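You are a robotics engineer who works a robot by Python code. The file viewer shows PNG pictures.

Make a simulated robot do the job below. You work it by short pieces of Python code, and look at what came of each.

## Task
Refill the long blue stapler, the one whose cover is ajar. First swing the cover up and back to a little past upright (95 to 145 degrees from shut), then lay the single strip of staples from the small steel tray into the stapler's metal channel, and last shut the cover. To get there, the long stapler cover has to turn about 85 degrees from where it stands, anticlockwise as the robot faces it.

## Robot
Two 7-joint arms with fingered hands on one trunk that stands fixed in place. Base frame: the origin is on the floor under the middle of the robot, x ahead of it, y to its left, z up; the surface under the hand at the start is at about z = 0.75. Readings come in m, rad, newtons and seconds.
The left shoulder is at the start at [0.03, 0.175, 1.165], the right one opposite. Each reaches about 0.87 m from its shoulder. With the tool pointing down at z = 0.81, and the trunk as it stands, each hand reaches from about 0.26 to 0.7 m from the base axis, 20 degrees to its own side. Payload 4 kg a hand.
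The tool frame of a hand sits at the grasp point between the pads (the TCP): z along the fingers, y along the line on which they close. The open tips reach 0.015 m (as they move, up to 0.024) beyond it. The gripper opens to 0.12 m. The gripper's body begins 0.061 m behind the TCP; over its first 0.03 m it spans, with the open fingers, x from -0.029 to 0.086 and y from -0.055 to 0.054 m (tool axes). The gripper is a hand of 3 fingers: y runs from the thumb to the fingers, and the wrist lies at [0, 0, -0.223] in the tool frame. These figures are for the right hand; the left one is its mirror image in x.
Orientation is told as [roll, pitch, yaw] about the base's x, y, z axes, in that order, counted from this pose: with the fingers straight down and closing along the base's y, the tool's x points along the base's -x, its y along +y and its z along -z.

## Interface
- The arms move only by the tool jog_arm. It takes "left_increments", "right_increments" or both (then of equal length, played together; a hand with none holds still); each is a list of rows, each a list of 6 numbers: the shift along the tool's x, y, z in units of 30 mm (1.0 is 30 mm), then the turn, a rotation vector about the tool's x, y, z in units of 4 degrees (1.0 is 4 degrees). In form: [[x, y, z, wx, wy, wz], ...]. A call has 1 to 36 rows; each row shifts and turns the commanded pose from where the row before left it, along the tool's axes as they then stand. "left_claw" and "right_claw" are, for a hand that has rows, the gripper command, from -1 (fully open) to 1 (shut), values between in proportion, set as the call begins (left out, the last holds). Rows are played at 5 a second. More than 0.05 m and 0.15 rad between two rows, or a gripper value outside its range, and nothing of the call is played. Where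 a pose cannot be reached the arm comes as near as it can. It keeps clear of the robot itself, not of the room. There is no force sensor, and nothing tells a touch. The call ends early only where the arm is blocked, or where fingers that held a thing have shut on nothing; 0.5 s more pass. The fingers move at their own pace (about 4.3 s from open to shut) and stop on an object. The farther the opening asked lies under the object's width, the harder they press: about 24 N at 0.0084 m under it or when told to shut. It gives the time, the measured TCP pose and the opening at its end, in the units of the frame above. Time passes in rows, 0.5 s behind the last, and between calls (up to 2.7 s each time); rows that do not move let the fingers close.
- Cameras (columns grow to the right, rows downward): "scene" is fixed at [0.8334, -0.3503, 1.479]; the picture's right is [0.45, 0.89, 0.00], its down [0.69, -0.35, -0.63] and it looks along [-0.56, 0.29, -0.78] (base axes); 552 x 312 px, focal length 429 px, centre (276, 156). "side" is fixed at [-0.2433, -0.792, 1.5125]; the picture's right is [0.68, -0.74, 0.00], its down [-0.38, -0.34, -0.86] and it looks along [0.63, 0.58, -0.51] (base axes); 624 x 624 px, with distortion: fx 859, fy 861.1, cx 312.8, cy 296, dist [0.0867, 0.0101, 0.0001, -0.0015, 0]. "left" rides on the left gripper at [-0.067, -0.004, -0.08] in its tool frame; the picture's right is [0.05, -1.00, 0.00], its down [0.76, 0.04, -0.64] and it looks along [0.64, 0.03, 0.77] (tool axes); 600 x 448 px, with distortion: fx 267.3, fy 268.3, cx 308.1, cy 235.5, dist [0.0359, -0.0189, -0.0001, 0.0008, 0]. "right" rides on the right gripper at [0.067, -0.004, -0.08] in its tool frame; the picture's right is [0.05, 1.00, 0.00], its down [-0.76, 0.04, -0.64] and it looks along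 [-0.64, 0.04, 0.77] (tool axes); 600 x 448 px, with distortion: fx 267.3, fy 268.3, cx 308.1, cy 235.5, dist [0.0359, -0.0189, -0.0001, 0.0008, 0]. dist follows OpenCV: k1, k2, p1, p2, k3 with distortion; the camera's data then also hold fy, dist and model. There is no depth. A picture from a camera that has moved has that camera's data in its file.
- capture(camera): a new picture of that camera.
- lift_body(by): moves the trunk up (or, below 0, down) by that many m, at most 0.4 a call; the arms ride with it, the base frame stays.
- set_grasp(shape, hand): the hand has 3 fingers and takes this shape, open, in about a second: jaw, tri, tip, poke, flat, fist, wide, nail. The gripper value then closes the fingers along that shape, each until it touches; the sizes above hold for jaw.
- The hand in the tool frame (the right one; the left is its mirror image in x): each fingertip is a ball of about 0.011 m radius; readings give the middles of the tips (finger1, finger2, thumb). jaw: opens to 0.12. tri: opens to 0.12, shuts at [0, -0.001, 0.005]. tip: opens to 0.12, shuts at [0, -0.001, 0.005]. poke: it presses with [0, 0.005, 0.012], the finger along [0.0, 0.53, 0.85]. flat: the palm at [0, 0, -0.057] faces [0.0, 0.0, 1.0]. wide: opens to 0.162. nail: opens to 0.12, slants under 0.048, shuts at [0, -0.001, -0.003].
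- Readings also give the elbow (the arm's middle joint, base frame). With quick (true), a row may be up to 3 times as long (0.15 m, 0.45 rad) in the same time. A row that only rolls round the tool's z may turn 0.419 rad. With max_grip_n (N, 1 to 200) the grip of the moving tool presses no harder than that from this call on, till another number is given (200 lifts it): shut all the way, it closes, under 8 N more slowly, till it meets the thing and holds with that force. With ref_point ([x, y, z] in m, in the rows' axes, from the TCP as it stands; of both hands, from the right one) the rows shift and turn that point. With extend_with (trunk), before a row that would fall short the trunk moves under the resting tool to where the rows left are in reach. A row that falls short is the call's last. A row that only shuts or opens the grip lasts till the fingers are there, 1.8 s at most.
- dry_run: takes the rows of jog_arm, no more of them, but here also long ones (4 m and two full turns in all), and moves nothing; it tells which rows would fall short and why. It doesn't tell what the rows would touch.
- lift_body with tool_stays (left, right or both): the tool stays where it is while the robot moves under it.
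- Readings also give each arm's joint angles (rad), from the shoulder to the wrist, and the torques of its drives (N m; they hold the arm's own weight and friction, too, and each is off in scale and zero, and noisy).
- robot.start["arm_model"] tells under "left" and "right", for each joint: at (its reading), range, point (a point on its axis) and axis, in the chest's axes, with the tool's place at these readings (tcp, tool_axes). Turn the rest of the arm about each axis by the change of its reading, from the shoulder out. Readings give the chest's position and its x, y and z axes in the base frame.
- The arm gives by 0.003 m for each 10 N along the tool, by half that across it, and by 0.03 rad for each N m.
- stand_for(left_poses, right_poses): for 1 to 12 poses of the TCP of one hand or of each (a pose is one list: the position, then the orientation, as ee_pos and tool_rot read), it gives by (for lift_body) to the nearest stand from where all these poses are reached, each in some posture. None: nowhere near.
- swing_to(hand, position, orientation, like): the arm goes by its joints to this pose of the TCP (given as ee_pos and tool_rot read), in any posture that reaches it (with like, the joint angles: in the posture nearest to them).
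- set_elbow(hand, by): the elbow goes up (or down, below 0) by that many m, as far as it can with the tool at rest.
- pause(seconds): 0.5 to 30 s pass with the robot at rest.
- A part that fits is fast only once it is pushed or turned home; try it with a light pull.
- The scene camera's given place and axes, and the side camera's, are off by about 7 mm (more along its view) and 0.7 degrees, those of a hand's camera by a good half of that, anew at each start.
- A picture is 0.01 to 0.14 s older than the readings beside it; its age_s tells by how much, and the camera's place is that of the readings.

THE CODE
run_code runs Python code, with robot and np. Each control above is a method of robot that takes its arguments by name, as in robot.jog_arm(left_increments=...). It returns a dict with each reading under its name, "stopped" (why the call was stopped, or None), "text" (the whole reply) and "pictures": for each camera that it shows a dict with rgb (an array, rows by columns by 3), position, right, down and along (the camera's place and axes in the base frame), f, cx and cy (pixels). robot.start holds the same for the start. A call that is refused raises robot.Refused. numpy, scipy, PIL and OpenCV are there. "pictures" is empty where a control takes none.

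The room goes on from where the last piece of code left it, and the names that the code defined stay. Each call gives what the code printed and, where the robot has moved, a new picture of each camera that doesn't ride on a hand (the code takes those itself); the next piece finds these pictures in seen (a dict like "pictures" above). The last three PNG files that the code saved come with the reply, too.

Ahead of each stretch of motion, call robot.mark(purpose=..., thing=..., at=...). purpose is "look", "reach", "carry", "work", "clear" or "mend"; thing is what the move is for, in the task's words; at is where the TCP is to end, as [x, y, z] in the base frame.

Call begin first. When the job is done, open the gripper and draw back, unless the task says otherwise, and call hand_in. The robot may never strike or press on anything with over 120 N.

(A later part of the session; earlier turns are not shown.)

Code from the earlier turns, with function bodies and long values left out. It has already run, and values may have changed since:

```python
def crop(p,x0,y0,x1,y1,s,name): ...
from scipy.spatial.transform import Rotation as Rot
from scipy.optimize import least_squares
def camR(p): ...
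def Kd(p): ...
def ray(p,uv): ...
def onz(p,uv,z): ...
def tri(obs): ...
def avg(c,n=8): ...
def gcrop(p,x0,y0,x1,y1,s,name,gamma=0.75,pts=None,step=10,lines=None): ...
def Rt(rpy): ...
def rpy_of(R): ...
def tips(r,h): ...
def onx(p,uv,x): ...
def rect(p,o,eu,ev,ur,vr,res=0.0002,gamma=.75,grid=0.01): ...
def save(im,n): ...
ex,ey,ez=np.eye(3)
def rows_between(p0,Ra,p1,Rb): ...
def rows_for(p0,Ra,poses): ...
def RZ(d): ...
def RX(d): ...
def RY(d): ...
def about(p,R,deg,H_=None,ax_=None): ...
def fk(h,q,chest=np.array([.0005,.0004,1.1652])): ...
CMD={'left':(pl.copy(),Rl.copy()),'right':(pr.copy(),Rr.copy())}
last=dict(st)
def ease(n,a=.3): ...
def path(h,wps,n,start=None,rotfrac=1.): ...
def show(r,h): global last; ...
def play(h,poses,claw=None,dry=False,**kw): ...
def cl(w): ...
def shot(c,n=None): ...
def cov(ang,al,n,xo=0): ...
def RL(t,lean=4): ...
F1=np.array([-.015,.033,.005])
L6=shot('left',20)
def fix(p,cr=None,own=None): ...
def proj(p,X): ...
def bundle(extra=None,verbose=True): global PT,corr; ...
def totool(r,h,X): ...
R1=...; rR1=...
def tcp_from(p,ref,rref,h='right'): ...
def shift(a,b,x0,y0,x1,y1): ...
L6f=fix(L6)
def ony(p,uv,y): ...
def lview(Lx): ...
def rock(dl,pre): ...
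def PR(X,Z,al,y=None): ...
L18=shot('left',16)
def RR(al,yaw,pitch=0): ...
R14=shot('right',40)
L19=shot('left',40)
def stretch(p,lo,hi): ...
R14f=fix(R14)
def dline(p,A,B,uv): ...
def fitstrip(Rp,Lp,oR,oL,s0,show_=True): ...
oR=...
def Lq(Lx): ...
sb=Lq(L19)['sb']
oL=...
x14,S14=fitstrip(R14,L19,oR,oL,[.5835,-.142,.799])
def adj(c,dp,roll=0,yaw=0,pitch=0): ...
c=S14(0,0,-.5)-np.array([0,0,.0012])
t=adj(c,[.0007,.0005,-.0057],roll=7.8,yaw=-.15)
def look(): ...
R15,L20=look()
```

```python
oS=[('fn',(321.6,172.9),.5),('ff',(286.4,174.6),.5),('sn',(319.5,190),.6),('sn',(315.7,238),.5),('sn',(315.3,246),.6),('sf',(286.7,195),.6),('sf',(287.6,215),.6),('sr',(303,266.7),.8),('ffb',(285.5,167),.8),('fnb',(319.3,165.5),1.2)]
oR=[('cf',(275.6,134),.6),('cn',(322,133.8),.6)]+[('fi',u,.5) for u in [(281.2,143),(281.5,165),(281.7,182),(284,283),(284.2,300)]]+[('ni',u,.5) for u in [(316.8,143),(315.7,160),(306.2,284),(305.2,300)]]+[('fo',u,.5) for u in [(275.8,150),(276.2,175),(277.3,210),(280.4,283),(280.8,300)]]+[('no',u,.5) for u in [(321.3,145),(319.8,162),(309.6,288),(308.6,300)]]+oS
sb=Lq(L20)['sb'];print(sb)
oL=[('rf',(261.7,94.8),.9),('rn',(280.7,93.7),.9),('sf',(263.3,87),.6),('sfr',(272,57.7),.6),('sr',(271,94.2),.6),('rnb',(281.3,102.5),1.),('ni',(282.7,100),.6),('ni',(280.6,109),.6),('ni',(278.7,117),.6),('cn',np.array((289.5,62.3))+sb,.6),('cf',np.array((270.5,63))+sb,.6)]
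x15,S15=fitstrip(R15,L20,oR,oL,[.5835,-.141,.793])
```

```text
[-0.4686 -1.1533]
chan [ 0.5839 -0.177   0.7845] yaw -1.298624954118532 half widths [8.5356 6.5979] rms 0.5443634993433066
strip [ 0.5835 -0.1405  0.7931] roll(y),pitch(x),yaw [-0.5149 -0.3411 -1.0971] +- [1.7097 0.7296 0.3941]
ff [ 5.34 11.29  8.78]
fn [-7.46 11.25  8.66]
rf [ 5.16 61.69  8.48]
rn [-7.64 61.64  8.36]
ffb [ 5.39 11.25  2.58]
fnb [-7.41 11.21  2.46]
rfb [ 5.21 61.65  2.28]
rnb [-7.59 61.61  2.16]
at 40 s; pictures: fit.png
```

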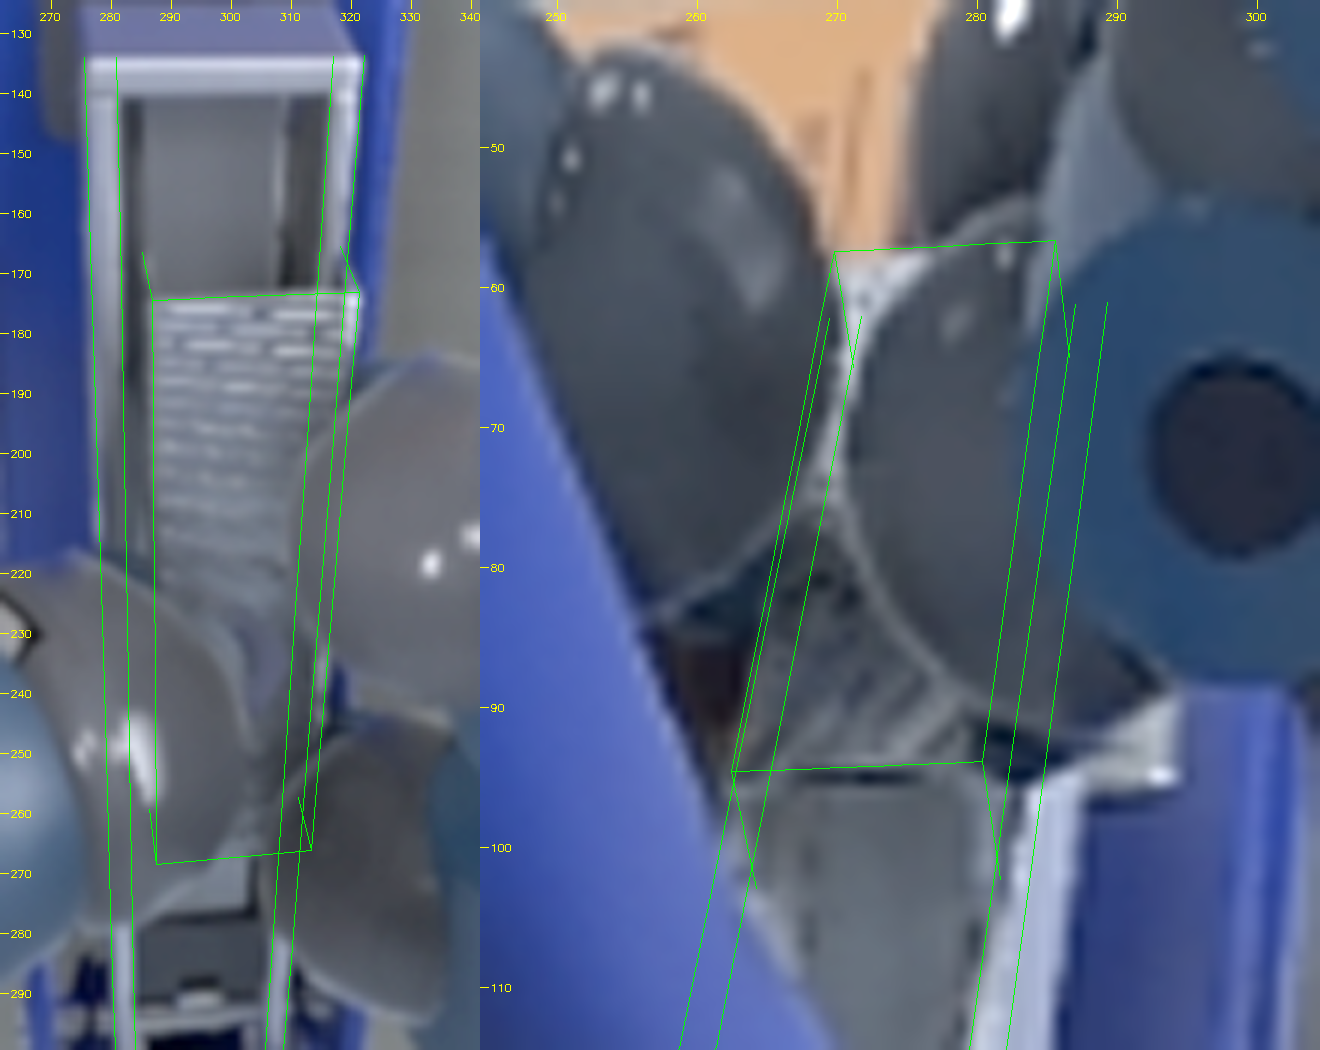

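```python
c=S15(0,0,-.5)
t=adj(c,[.00115,0,-.0013],yaw=-.2)
robot.mark(purpose='carry',thing='strip of staples',at=(t[0]-[0,0,.003]).tolist())
r=play('right',path('right',[t],2))
R16,L21=look()
print('front',shift(R15,R16,270,126,328,160),'rear',shift(R15,R16,279,282,308,312),'strip',shift(R15,R16,288,176,316,215))
```

```text
rows 2 max step 0.0008672289410066791 0.0017453292519943946
t 41.1 stopped None right [ 0.585  -0.1404  0.7972] [0.145, -0.004, 1.541] err mm [ 0.6  0.6 -0.5] deg [ 0.26 -0.    0.14] w 0.0018 tips [[0.0154, 0.0107, -0.0011], [-0.0148, 0.0106, -0.0012], [0.0001, -0.0133, -0.0054]] q [0.182, 1.4, 0.339, 0.925, -0.784, 1.112, -2.723] tau [-7.03, -24.71, 1.76, -5.1, 0.19, -0.18, -0.21] chest [-0.0002, -0.0003, 1.1662]
[ 0.5835 -0.14    0.7985] [ 0.5962 -0.2131  0.8799]
Traceback (most recent call last):
  File "code42", line 7, in <module>
    print('front',shift(R15,R16,270,126,328,160),'rear',shift(R15,R16,279,282,308,312),'strip',shift(R15,R16,288,176,316,215))
                                                        ~~~~~^^^^^^^^^^^^^^^^^^^^^^^^^
  File "code23", line 15, in shift
    return cv2.findTransformECC(g(a),g(b),w,cv2.MOTION_TRANSLATION,(3,100,1e-6),None,1)[1][:,2]
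           ~~~~~~~~~~~~~~~~~~~~^^^^^^^^^^^^^^^^^^^^^^^^^^^^^^^^^^^^^^^^^^^^^^^^^^^^^^^^
cv2.error: OpenCV(4.12.0) /io/opencv/modules/video/src/ecc.cpp:589: error: (-7:Iterations do not converge) The algorithm stopped before its convergence. The correlation is going to be minimized. Images may be uncorrelated or non-overlapped in function 'findTransformECC'
at 41 s; pictures: scene, side, a.png, b.png
```

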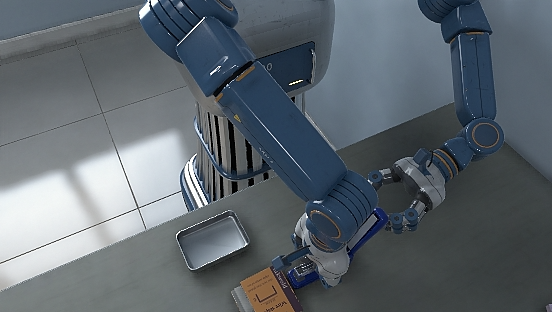

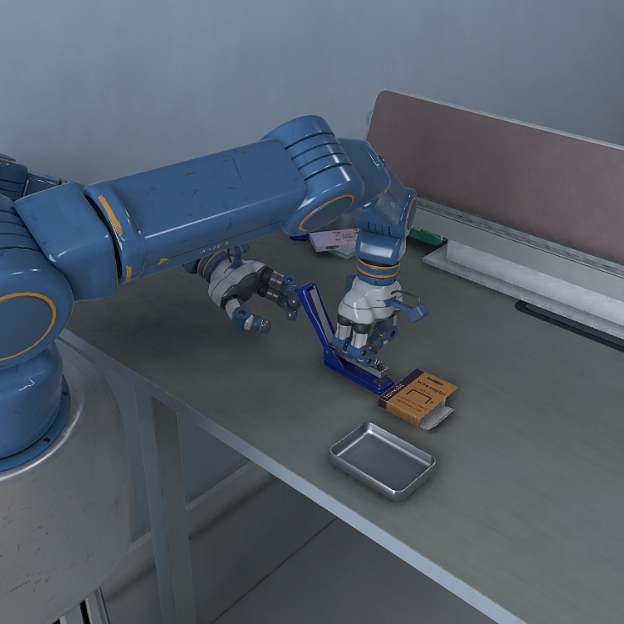

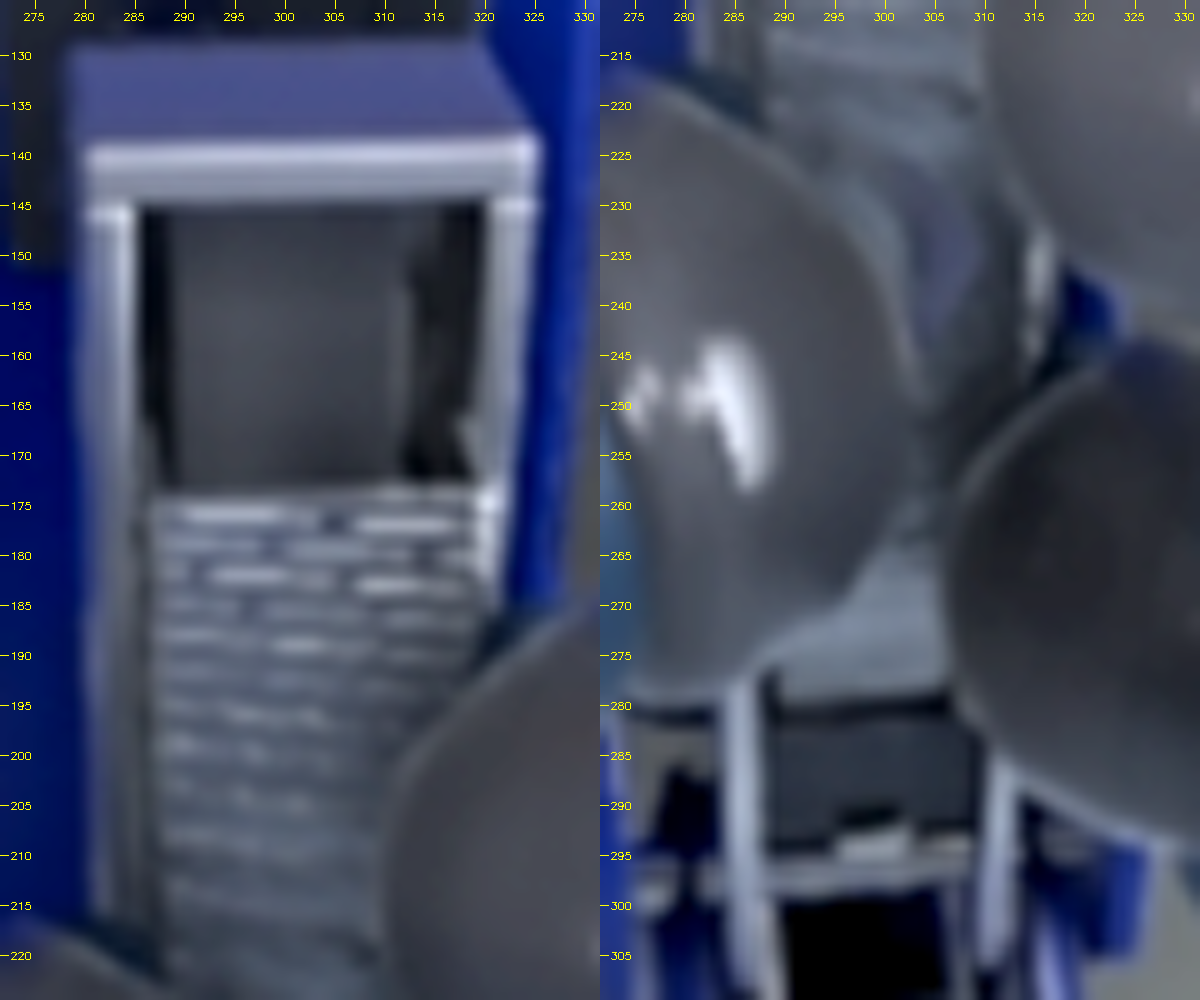

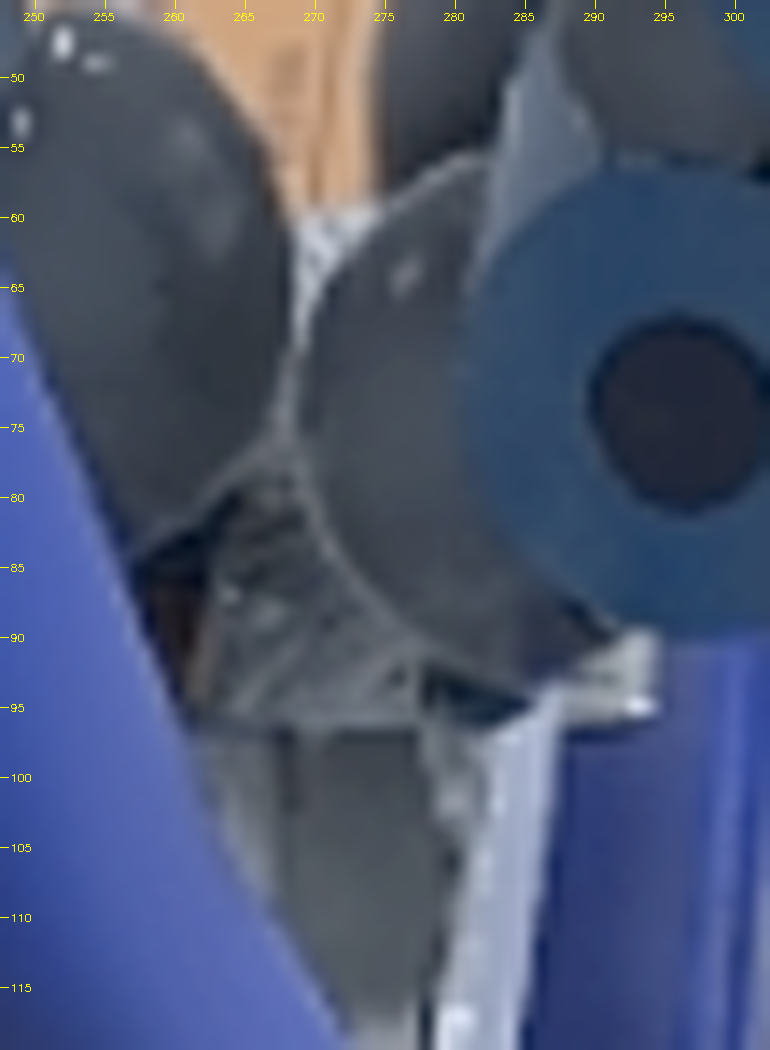

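```python
oR=[('cf',(279.2,139.2),.6),('cn',(326,138),.6)]+[('fi',u,.5) for u in [(284.9,148),(285.1,162),(287.6,283),(287.8,300)]]+[('ni',u,.5) for u in [(320.3,148),(319.3,162),(309.8,288),(308.9,302)]]+[('fo',u,.5) for u in [(279.4,152),(279.8,175),(280.8,210),(283.7,283),(284.3,302)]]+[('no',u,.5) for u in [(325.2,148),(324,162),(313.2,290),(312.2,302)]]+oS
sb=Lq(L21)['sb'];print(sb)
oL=[('rf',(260.2,96.3),.9),('rn',(278.8,95.7),.9),('sf',(262,88),.6),('sfr',(271,59.5),.6),('sr',(271,96),.6),('rnb',(279.5,104.5),1.),('ni',(282.7,100),.6),('ni',(280.6,109),.6),('ni',(278.7,117),.6),('cn',np.array((289.5,62.3))+sb,.6),('cf',np.array((270.5,63))+sb,.6)]
x16,S16=fitstrip(R16,L21,oR,oL,[.5845,-.141,.7915])
```

```text
[-0.477  -1.0224]
chan [ 0.5832 -0.1765  0.7846] yaw -1.3315982639423802 half widths [8.5481 6.5446] rms 0.5162790665000326
strip [ 0.5843 -0.1411  0.7915] roll(y),pitch(x),yaw [-0.8319 -0.3814 -1.6348] +- [1.7062 0.7484 0.399 ]
ff [ 6.58 10.16  7.12]
fn [-6.22 10.23  6.93]
rf [ 6.84 60.56  6.79]
rn [-5.96 60.63  6.6 ]
ffb [ 6.67 10.12  0.92]
fnb [-6.13 10.19  0.74]
rfb [ 6.93 60.52  0.59]
rnb [-5.87 60.59  0.4 ]
at 41 s; pictures: fit.png
```

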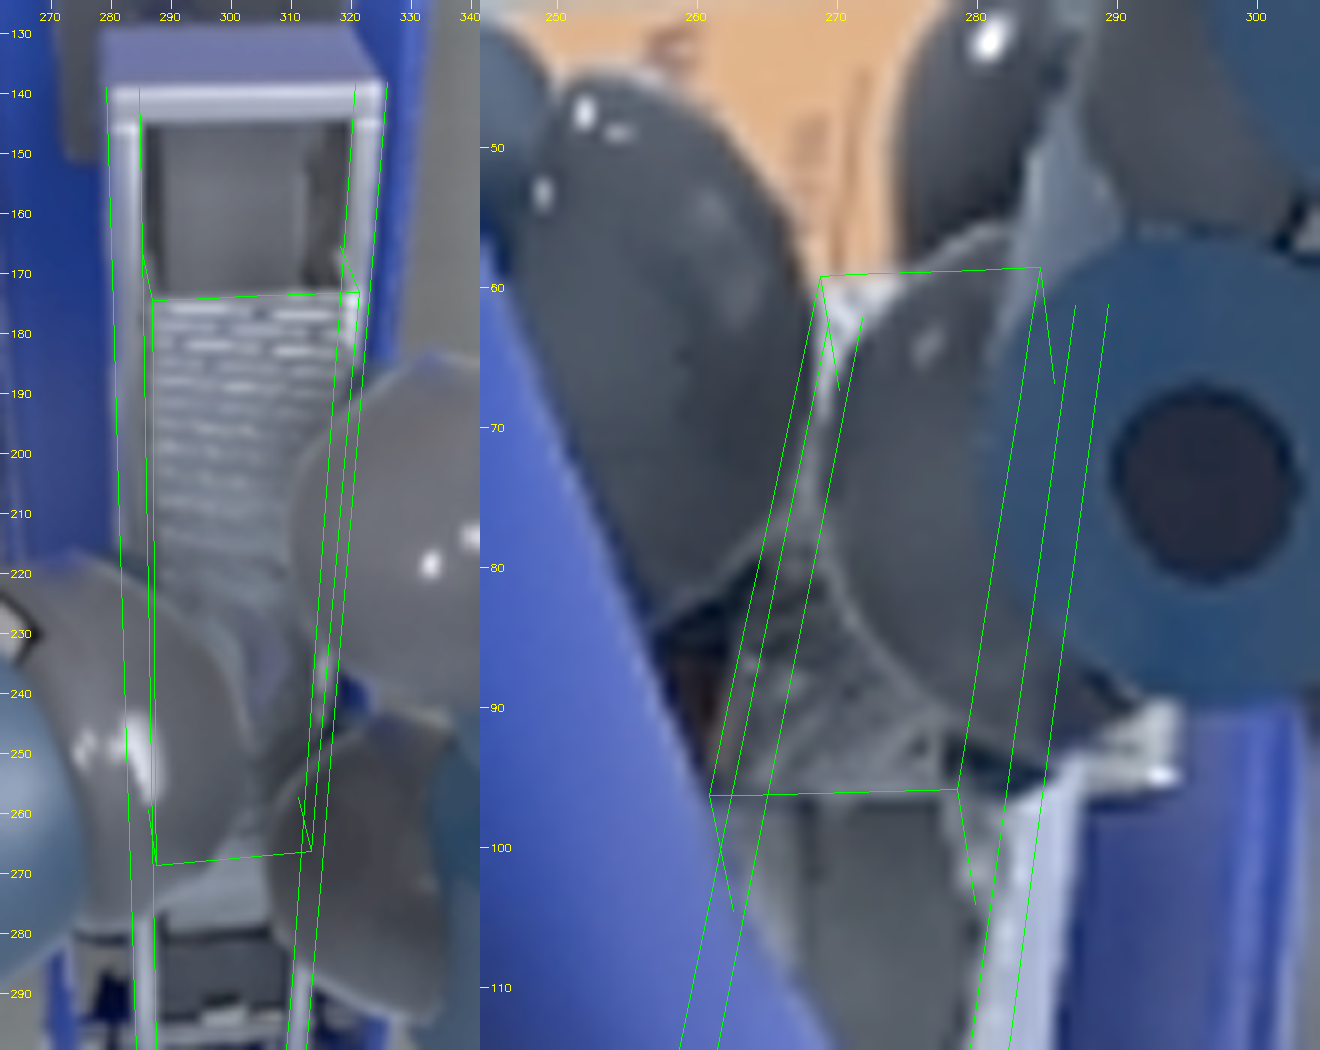

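```python
c=S16(0,0,-.5)
t1=adj(c,[-.0003,0,-.0005],yaw=.12);t2=adj(c,[-.0003,0,-.0016],yaw=.12);t3=adj(c,[-.0003,0,-.0026],yaw=.12)
robot.mark(purpose='carry',thing='strip of staples',at=t3[0].tolist())
r=play('right',[t1,t2,t3])
R17,L22=look()
D17=shot('side');gcrop(D17,315,320,405,400,10,'c.png')
```

```text
rows 3 max step 0.0011000000000001011 0.002094395102393188
t 41.9 stopped None right [ 0.5826 -0.1417  0.7968] [0.145, -0.004, 1.541] err mm [-1.5 -0.7  1.7] deg [0.26 0.   0.02] w 0.0018 tips [[0.0154, 0.0107, -0.0011], [-0.0148, 0.0106, -0.0012], [0.0001, -0.0133, -0.0054]] q [0.182, 1.405, 0.339, 0.922, -0.784, 1.11, -2.724] tau [-7.45, -24.81, 2.24, -5.1, 0.09, -0.1, -0.08] chest [-0.0002, -0.0003, 1.1662]
[ 0.5835 -0.1398  0.7957] [ 0.5961 -0.213   0.877 ]
at 42 s; pictures: scene, side, a.png, b.png, c.png
```

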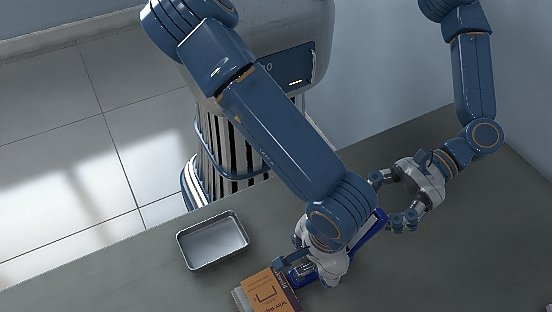

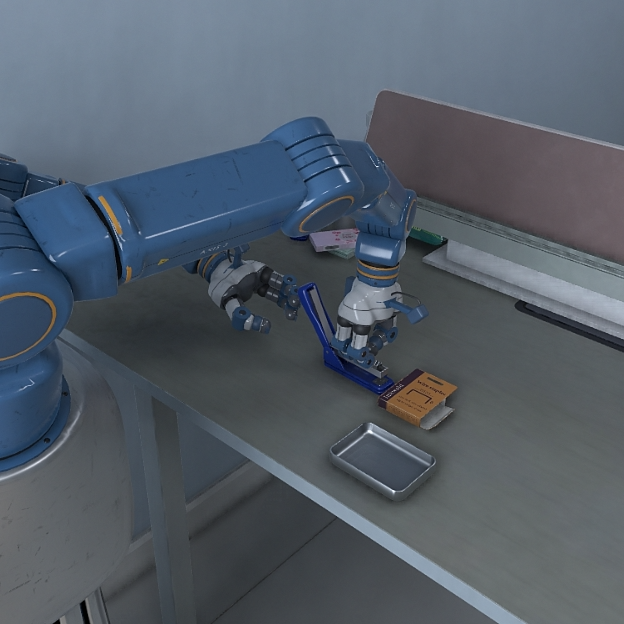

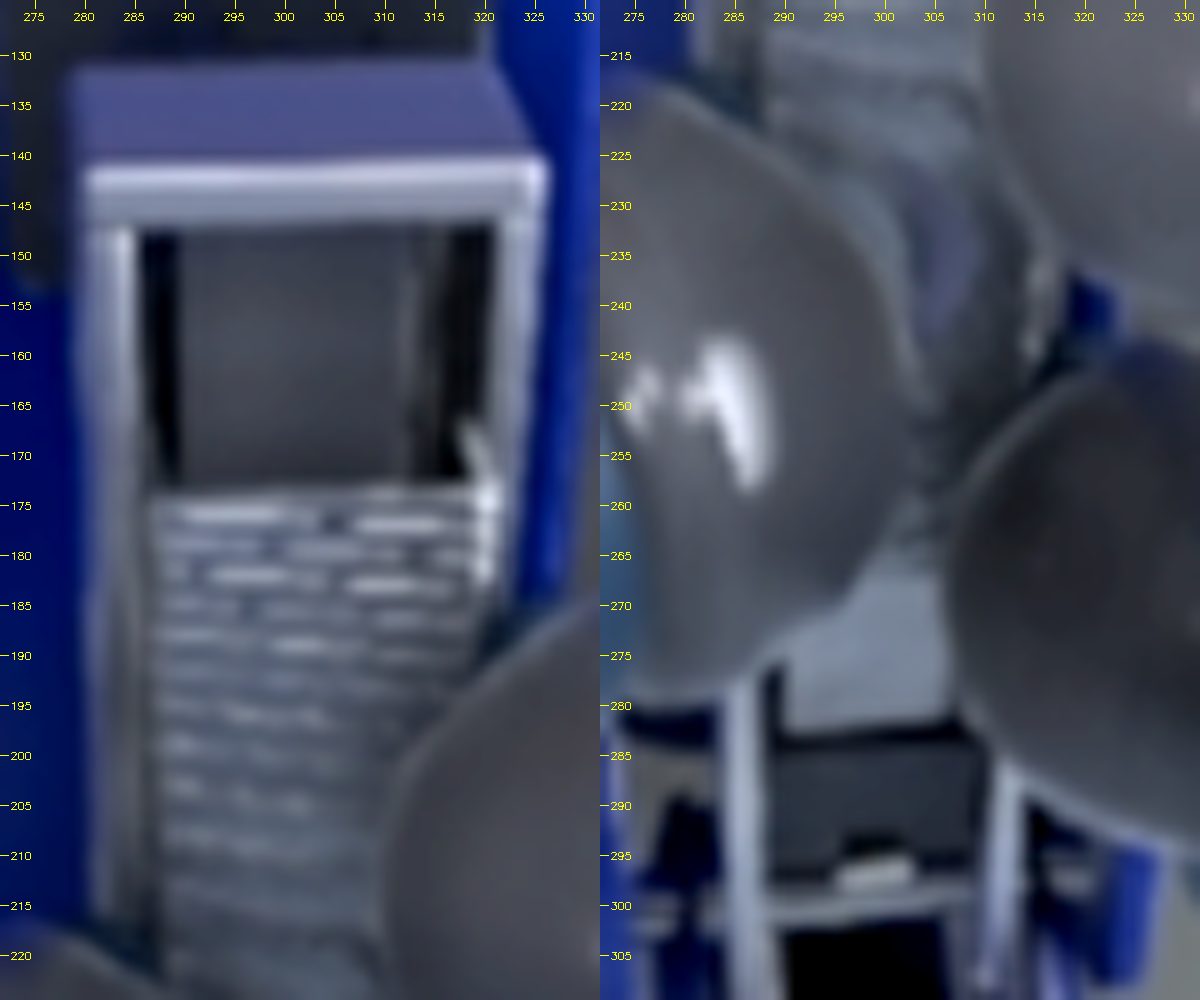

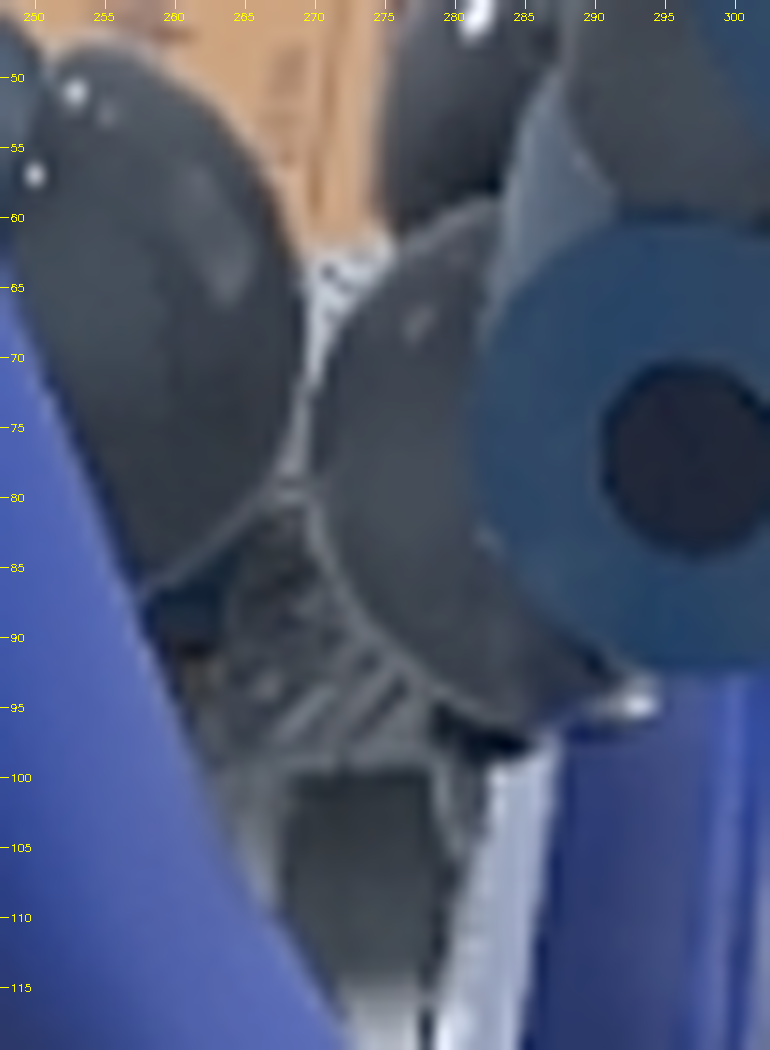

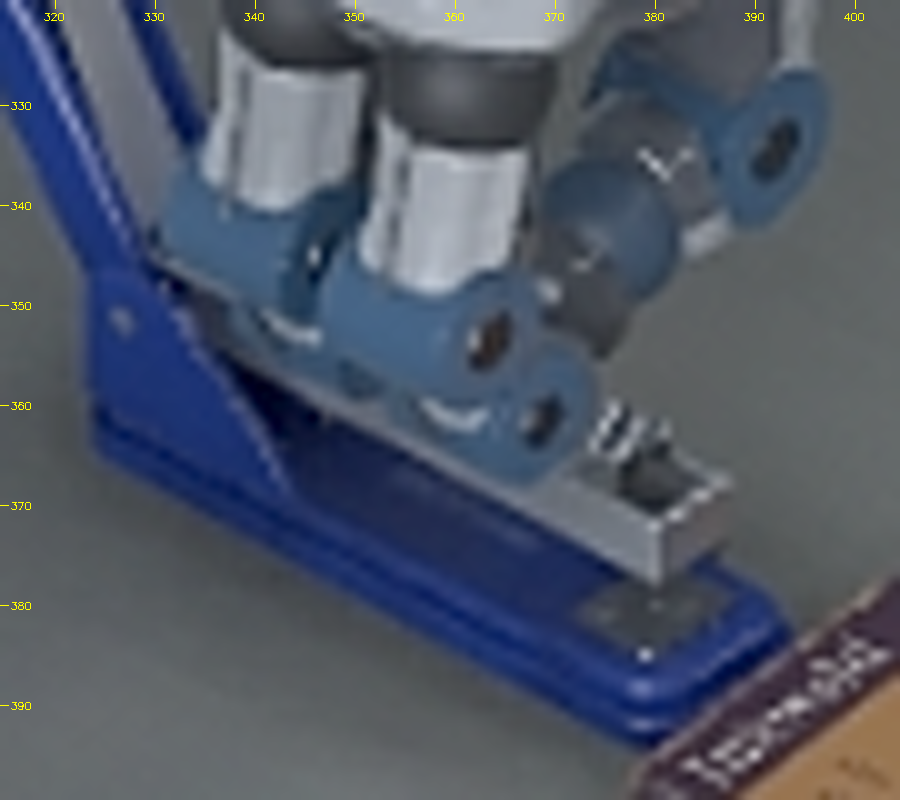

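```python
robot.mark(purpose='clear',thing='strip of staples',at=CMD['right'][0].tolist())
r=play('right',[CMD['right']],claw=cl(.016))
R18,L23=look()
D18=shot('side');gcrop(D18,315,320,405,400,10,'c.png')
```

```text
rows 1 max step 0.0 0.0
t 43.1 stopped None right [ 0.583  -0.1416  0.7964] [0.145, -0.004, 1.541] err mm [-1.1 -0.6  1.3] deg [0.26 0.   0.02] w 0.0157 tips [[0.0147, 0.0178, -0.0026], [-0.0156, 0.0181, -0.0033], [-0.0002, -0.0201, -0.0044]] q [0.18, 1.407, 0.339, 0.918, -0.784, 1.112, -2.724] tau [-7.3, -24.24, 2.0, -4.98, 0.18, -0.01, -0.13] chest [-0.0002, -0.0003, 1.1662]
[ 0.584  -0.1397  0.7952] [ 0.5965 -0.2129  0.8765]
at 43 s; pictures: scene, side, a.png, b.png, c.png
```

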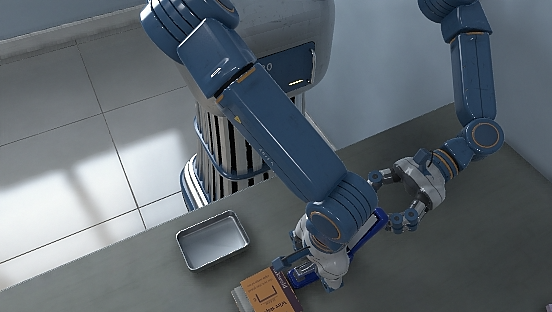

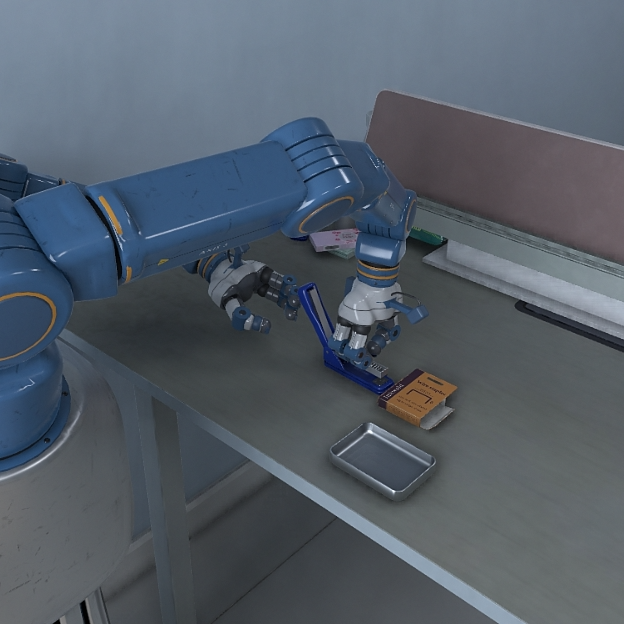

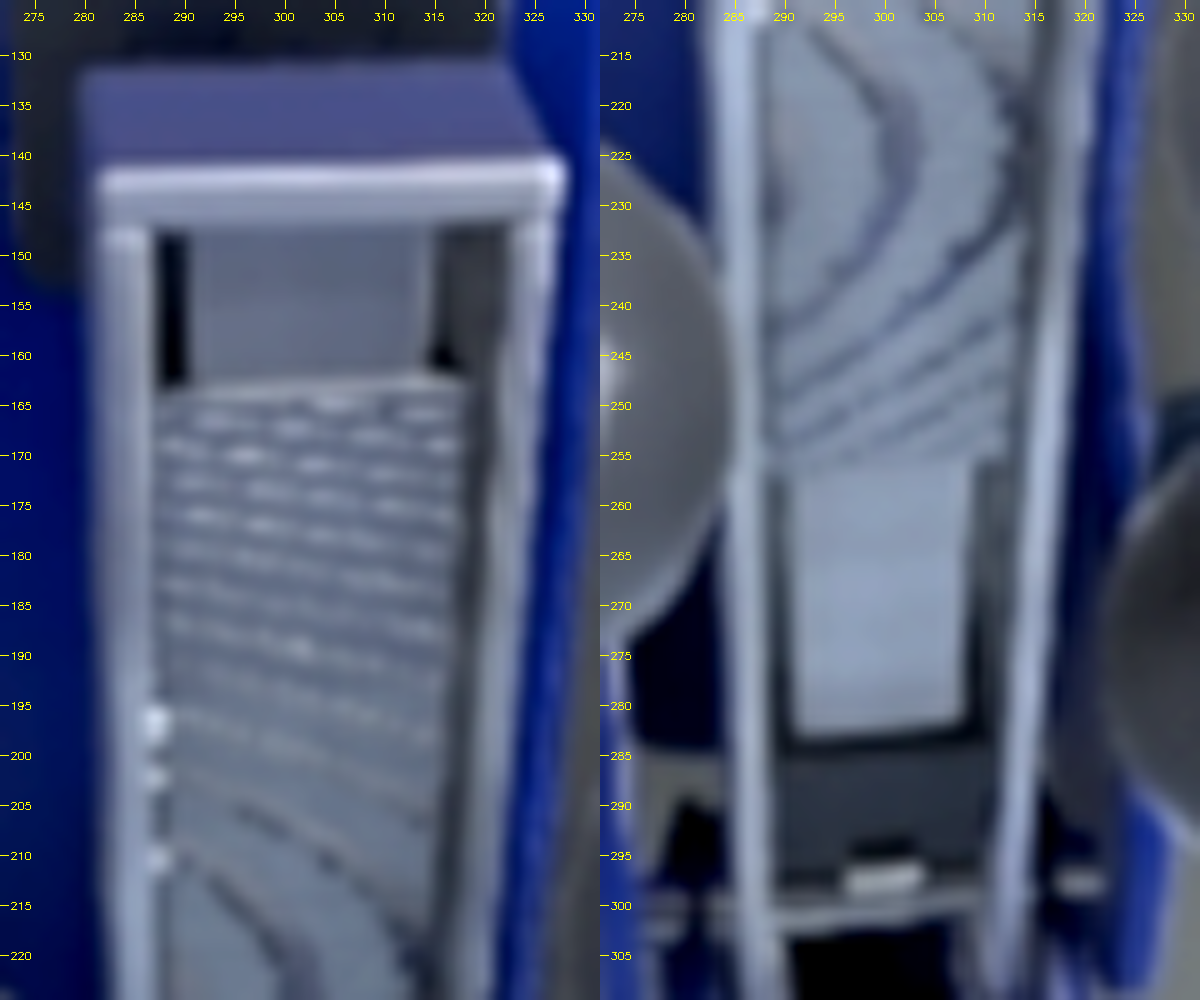

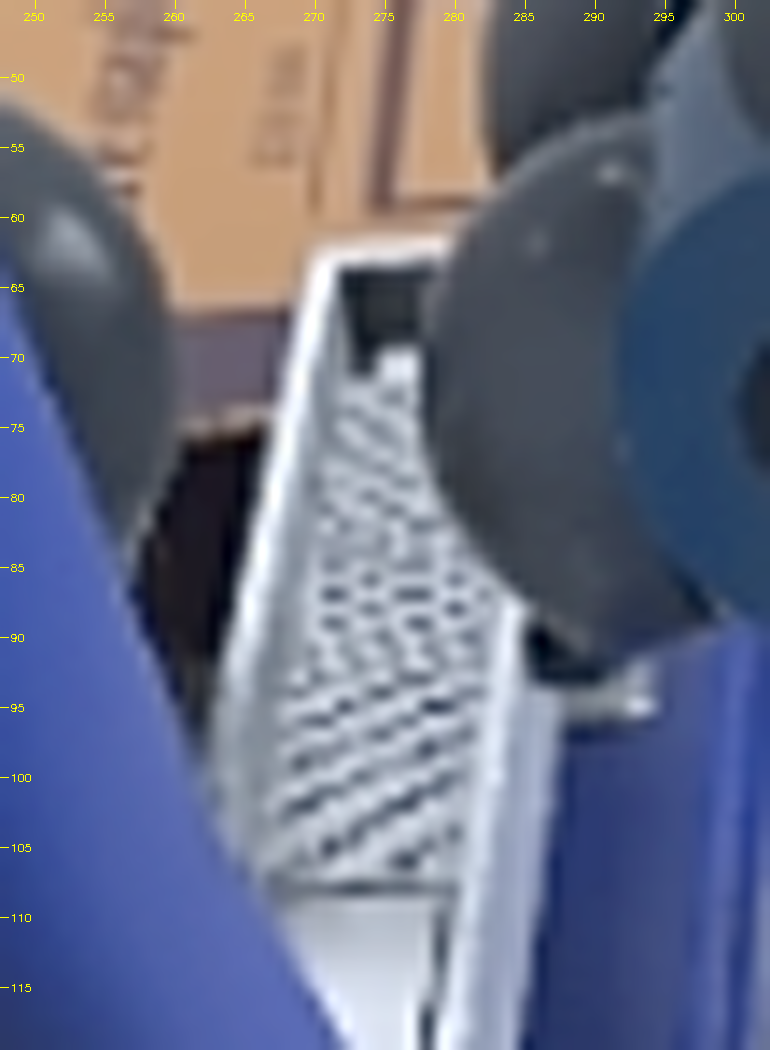

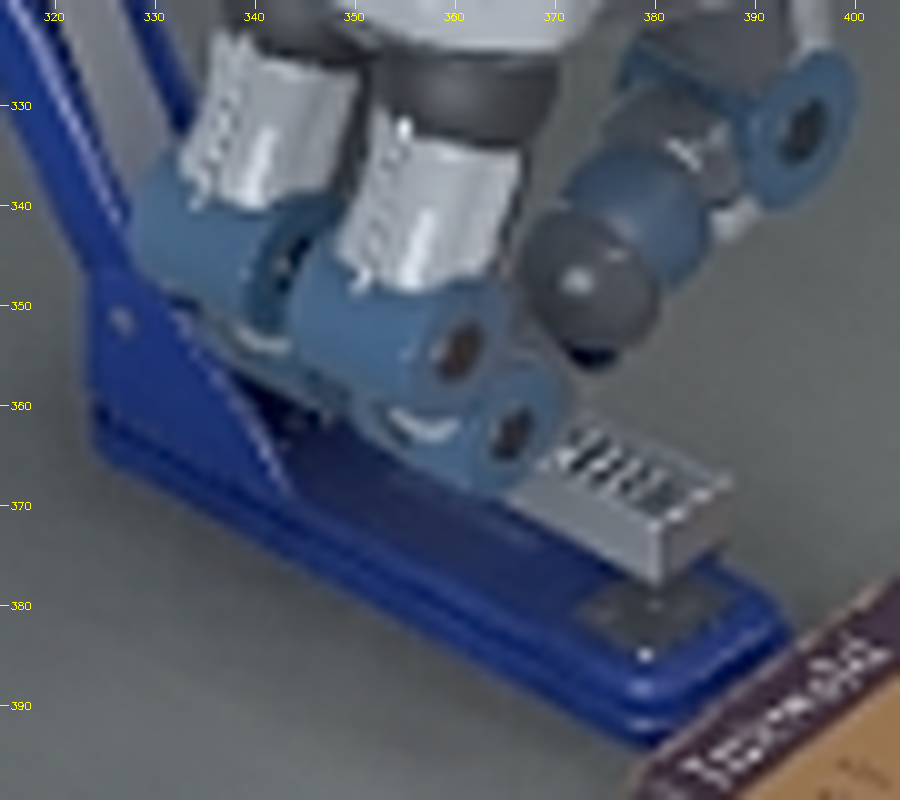

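```python
p0,Rc=CMD['right']
away=np.array([.50,-.34,.905])
ps=path('right',[(p0+np.array([.001,-.002,.028]),RR(7,-2)),(np.array([.562,-.205,.878]),RR(3,-12)),(away,RR(0,-28))],18)
d=play('right',ps,dry=True)
if 'every row' in d['text']:
    robot.mark(purpose='clear',thing='strip of staples',at=away.tolist())
    r=play('right',ps,claw=-1)
R19=shot('right',16);L24=shot('left',16);D19=shot('side');S19=shot('scene')
gcrop(R19,220,220,420,400,5,'a.png',step=20)
gcrop(L24,130,10,340,200,5,'b.png',step=20,lines=[proj(Lq(L24),[cov(122,al,.0165,0) for al in np.linspace(0,.1,6)])])
save(rect(fix(D19),[.570,0,0],ey,ez,(-.2,.02),(.74,.90),res=.0002),'c.png')
print('strip ends',tri([(fix(R18),(303,162.6)),(fix(S19),tuple(proj(fix(S19),[.5835,-.1665,.7815])[0]))]))
```

```text
rows 18 max step 0.02344746502863038 0.044988344740937
every row is in reach
right fingertips at the last pose, as now bent (base frame): [[0.477, -0.344, 0.909], [0.491, -0.317, 0.909], [0.518, -0.348, 0.911]]
rows 18 max step 0.02344746502863038 0.044988344740937
t 46.9 stopped None right [ 0.499  -0.3393  0.9045] [0.0, 0.001, 1.086] err mm [-1.   0.7 -0.5] deg [-0.05  0.03  0.22] w 0.1192 tips [[0.0146, 0.0697, 0.0048], [-0.0149, 0.0709, 0.0041], [0.0008, -0.0724, 0.0024]] q [0.517, 0.782, 0.255, 1.597, -0.744, 0.803, -2.466] tau [-5.01, -21.64, 1.73, -4.89, 0.07, -0.22, -0.06] chest [-0.0004, -0.0003, 1.1662]
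strip ends (array([ 0.5829, -0.1661,  0.7795]), [array([0.2, 0.3]), array([-0. ,  0.1])])
at 47 s; pictures: scene, side, a.png, b.png, c.png
```

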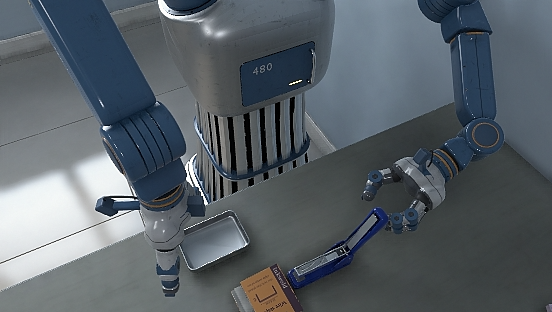

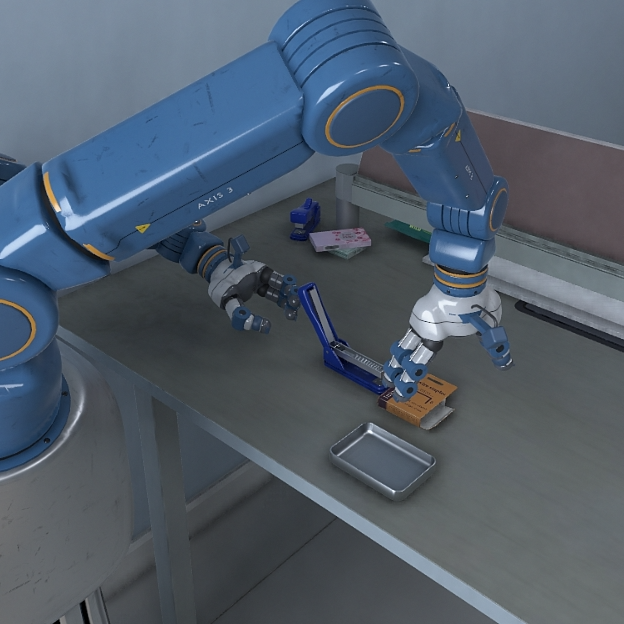

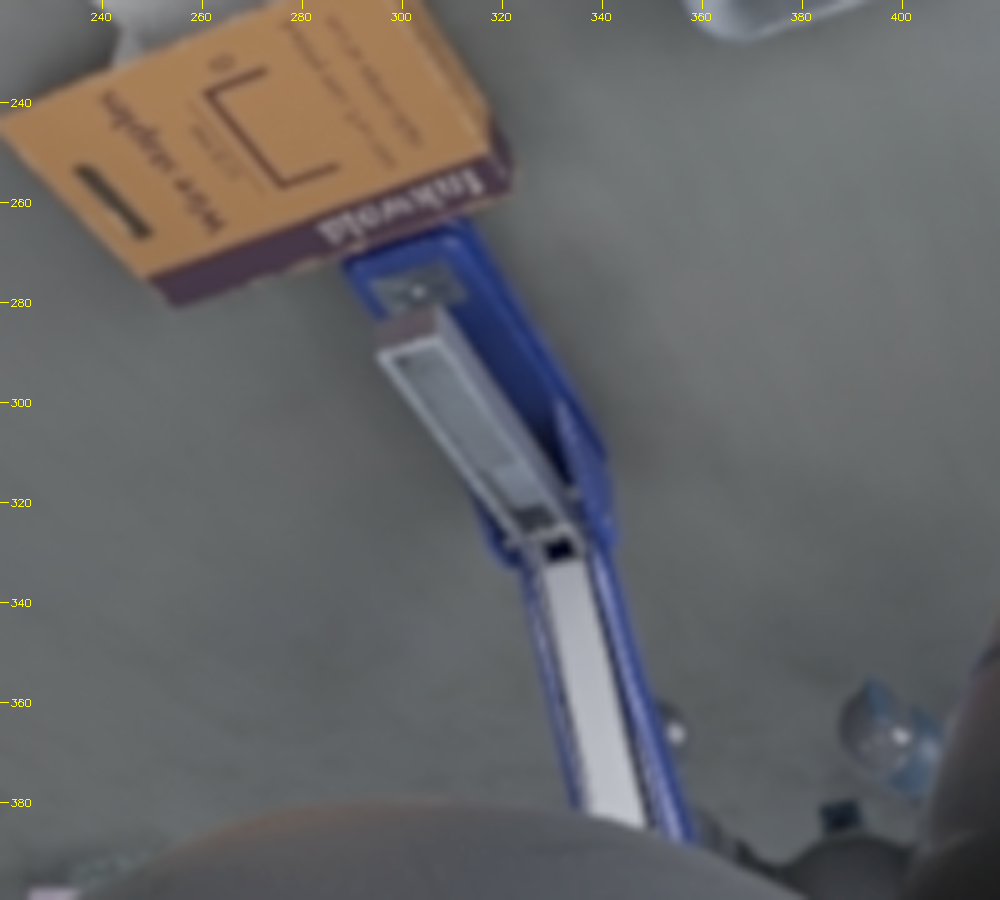

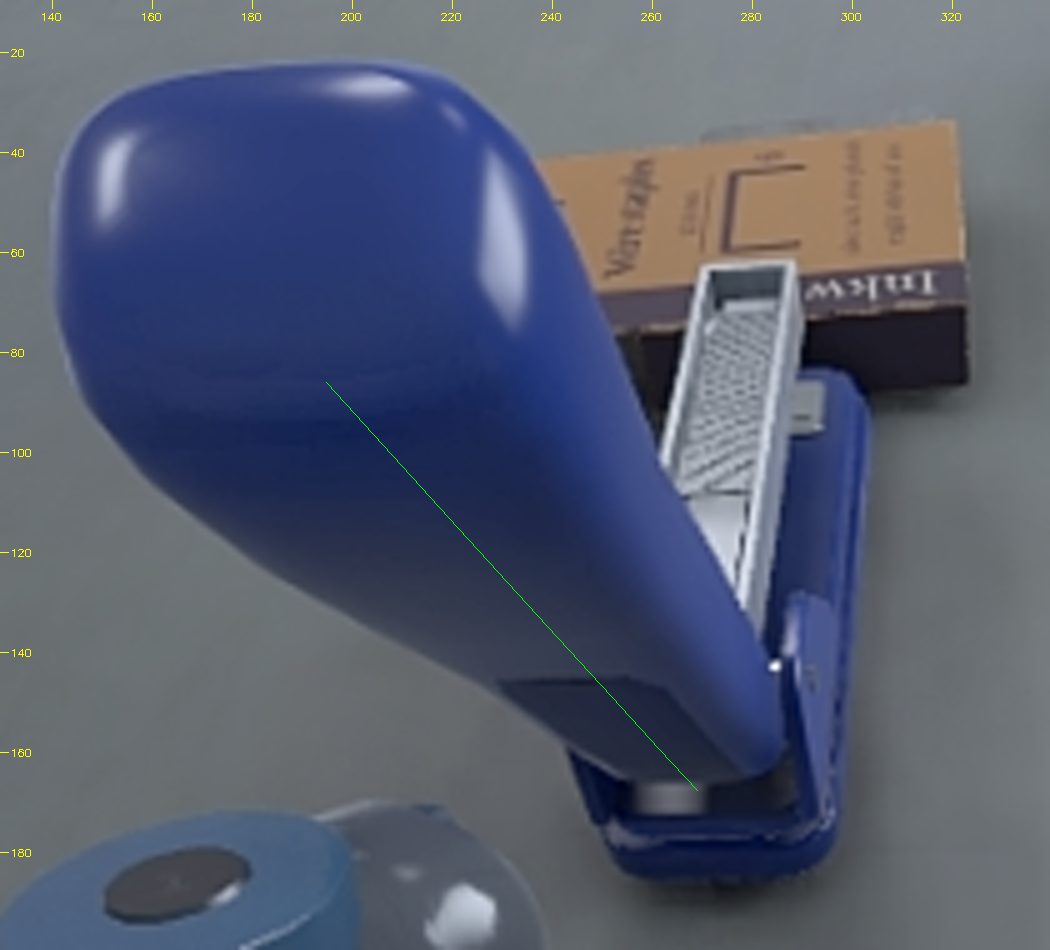

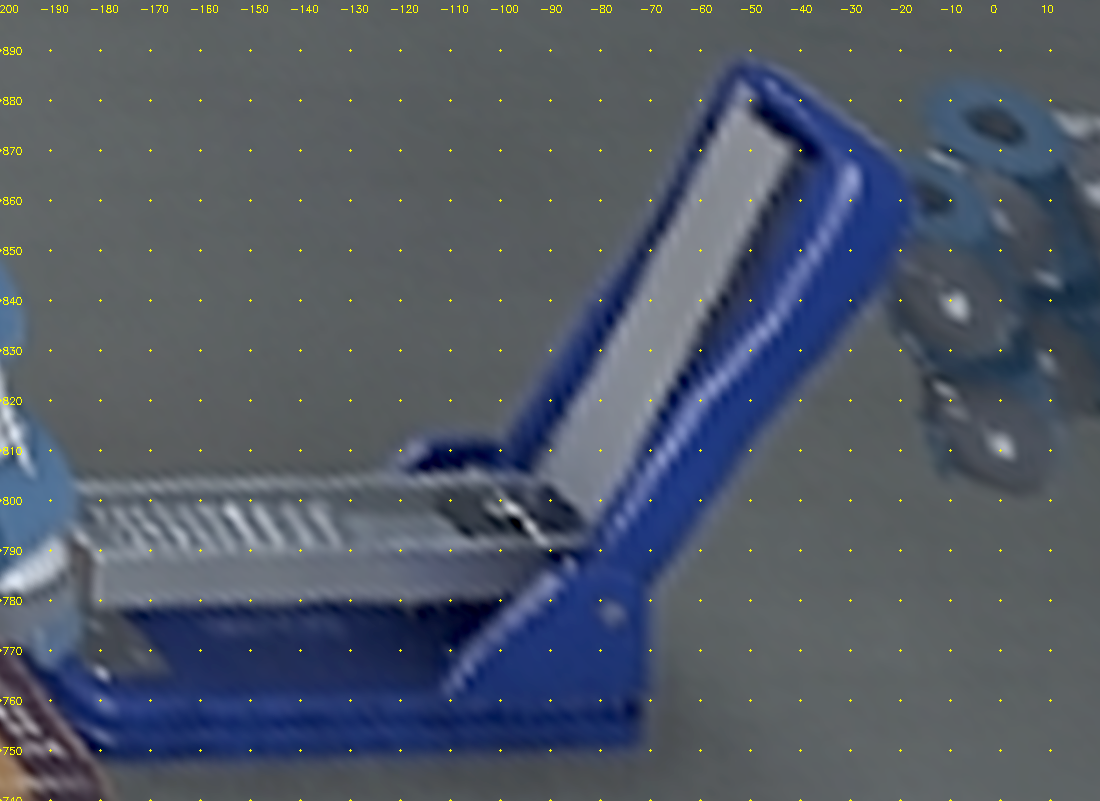

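```python
H=np.array([.5854,-.0805,.7803]);YAW=-1.3;RS=RZ(YAW);ax=RS@ex
def push(th,dn=0):
    u=np.clip((122-th)/118,0,1.1)
    R=RL(72-70*min(u,1))
    return cov(th,.089-.008*u,.0165+.0125+dn)-R@F1,R
ths=136+(9-136)*ease(26,.22)
p0,Rc=CMD['left'];off=p0-push(136)[0];print(off)
ps=[(push(th)[0]+off*max(0,(th-122)/14),push(th)[1]) for th in ths]
d=play('left',ps+[push(0)],dry=True)
if 'every row' in d['text']:
    robot.mark(purpose='work',thing='cover of the long blue stapler',at=push(4)[0].tolist())
    r=play('left',ps);print(r['left_elbow'])
def lookc():
    Rx=shot('right',16);Lx=shot('left',12);Dx=shot('side');Sx=shot('scene')
    save(np.hstack([gcrop(Rx,270,250,370,360,6,None,step=20),gcrop(Lx,130,110,310,330,3,None,step=20)]),'a.png')
    save(np.hstack([gcrop(Dx,310,320,410,405,7,None),gcrop(Sx,275,215,365,300,7,None)]),'b.png')
    save(np.vstack([rect(fix(p),[.570,0,0],ey,ez,(-.22,-.05),(.745,.835),res=.00018) for p in (Dx,Rx)]),'c.png')
    return Rx,Lx,Dx,Sx
C1=lookc()
```

```text
[0.0006 0.0038 0.0046]
rows 27 max step 0.01262448880951791 0.06479414308609018
every row is in reach
left fingertips at the last pose, as now bent (base frame): [[0.583, -0.162, 0.81], [0.584, -0.132, 0.808], [0.517, -0.145, 0.805]]
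rows 26 max step 0.009780196611070185 0.06479414308609018
t 52.6 stopped None left [ 0.5503 -0.1402  0.8223] [0.069, -0.093, -1.592] err mm [-0.5  0.2 -0.7] deg [-0.36  0.05  0.08] w 0.0432 tips [[-0.0163, 0.0335, 0.0052], [0.0154, 0.0331, 0.0052], [-0.001, -0.0339, 0.0037]] q [-0.372, 1.468, 0.133, 0.993, -0.565, 0.799, 0.782] tau [-5.04, -17.92, 3.51, -5.38, 0.02, -0.12, 0.14] chest [0.0005, 0.0006, 1.167]
[0.3434, 0.0557, 1.2076]
at 53 s; pictures: scene, side, a.png, b.png, c.png
```

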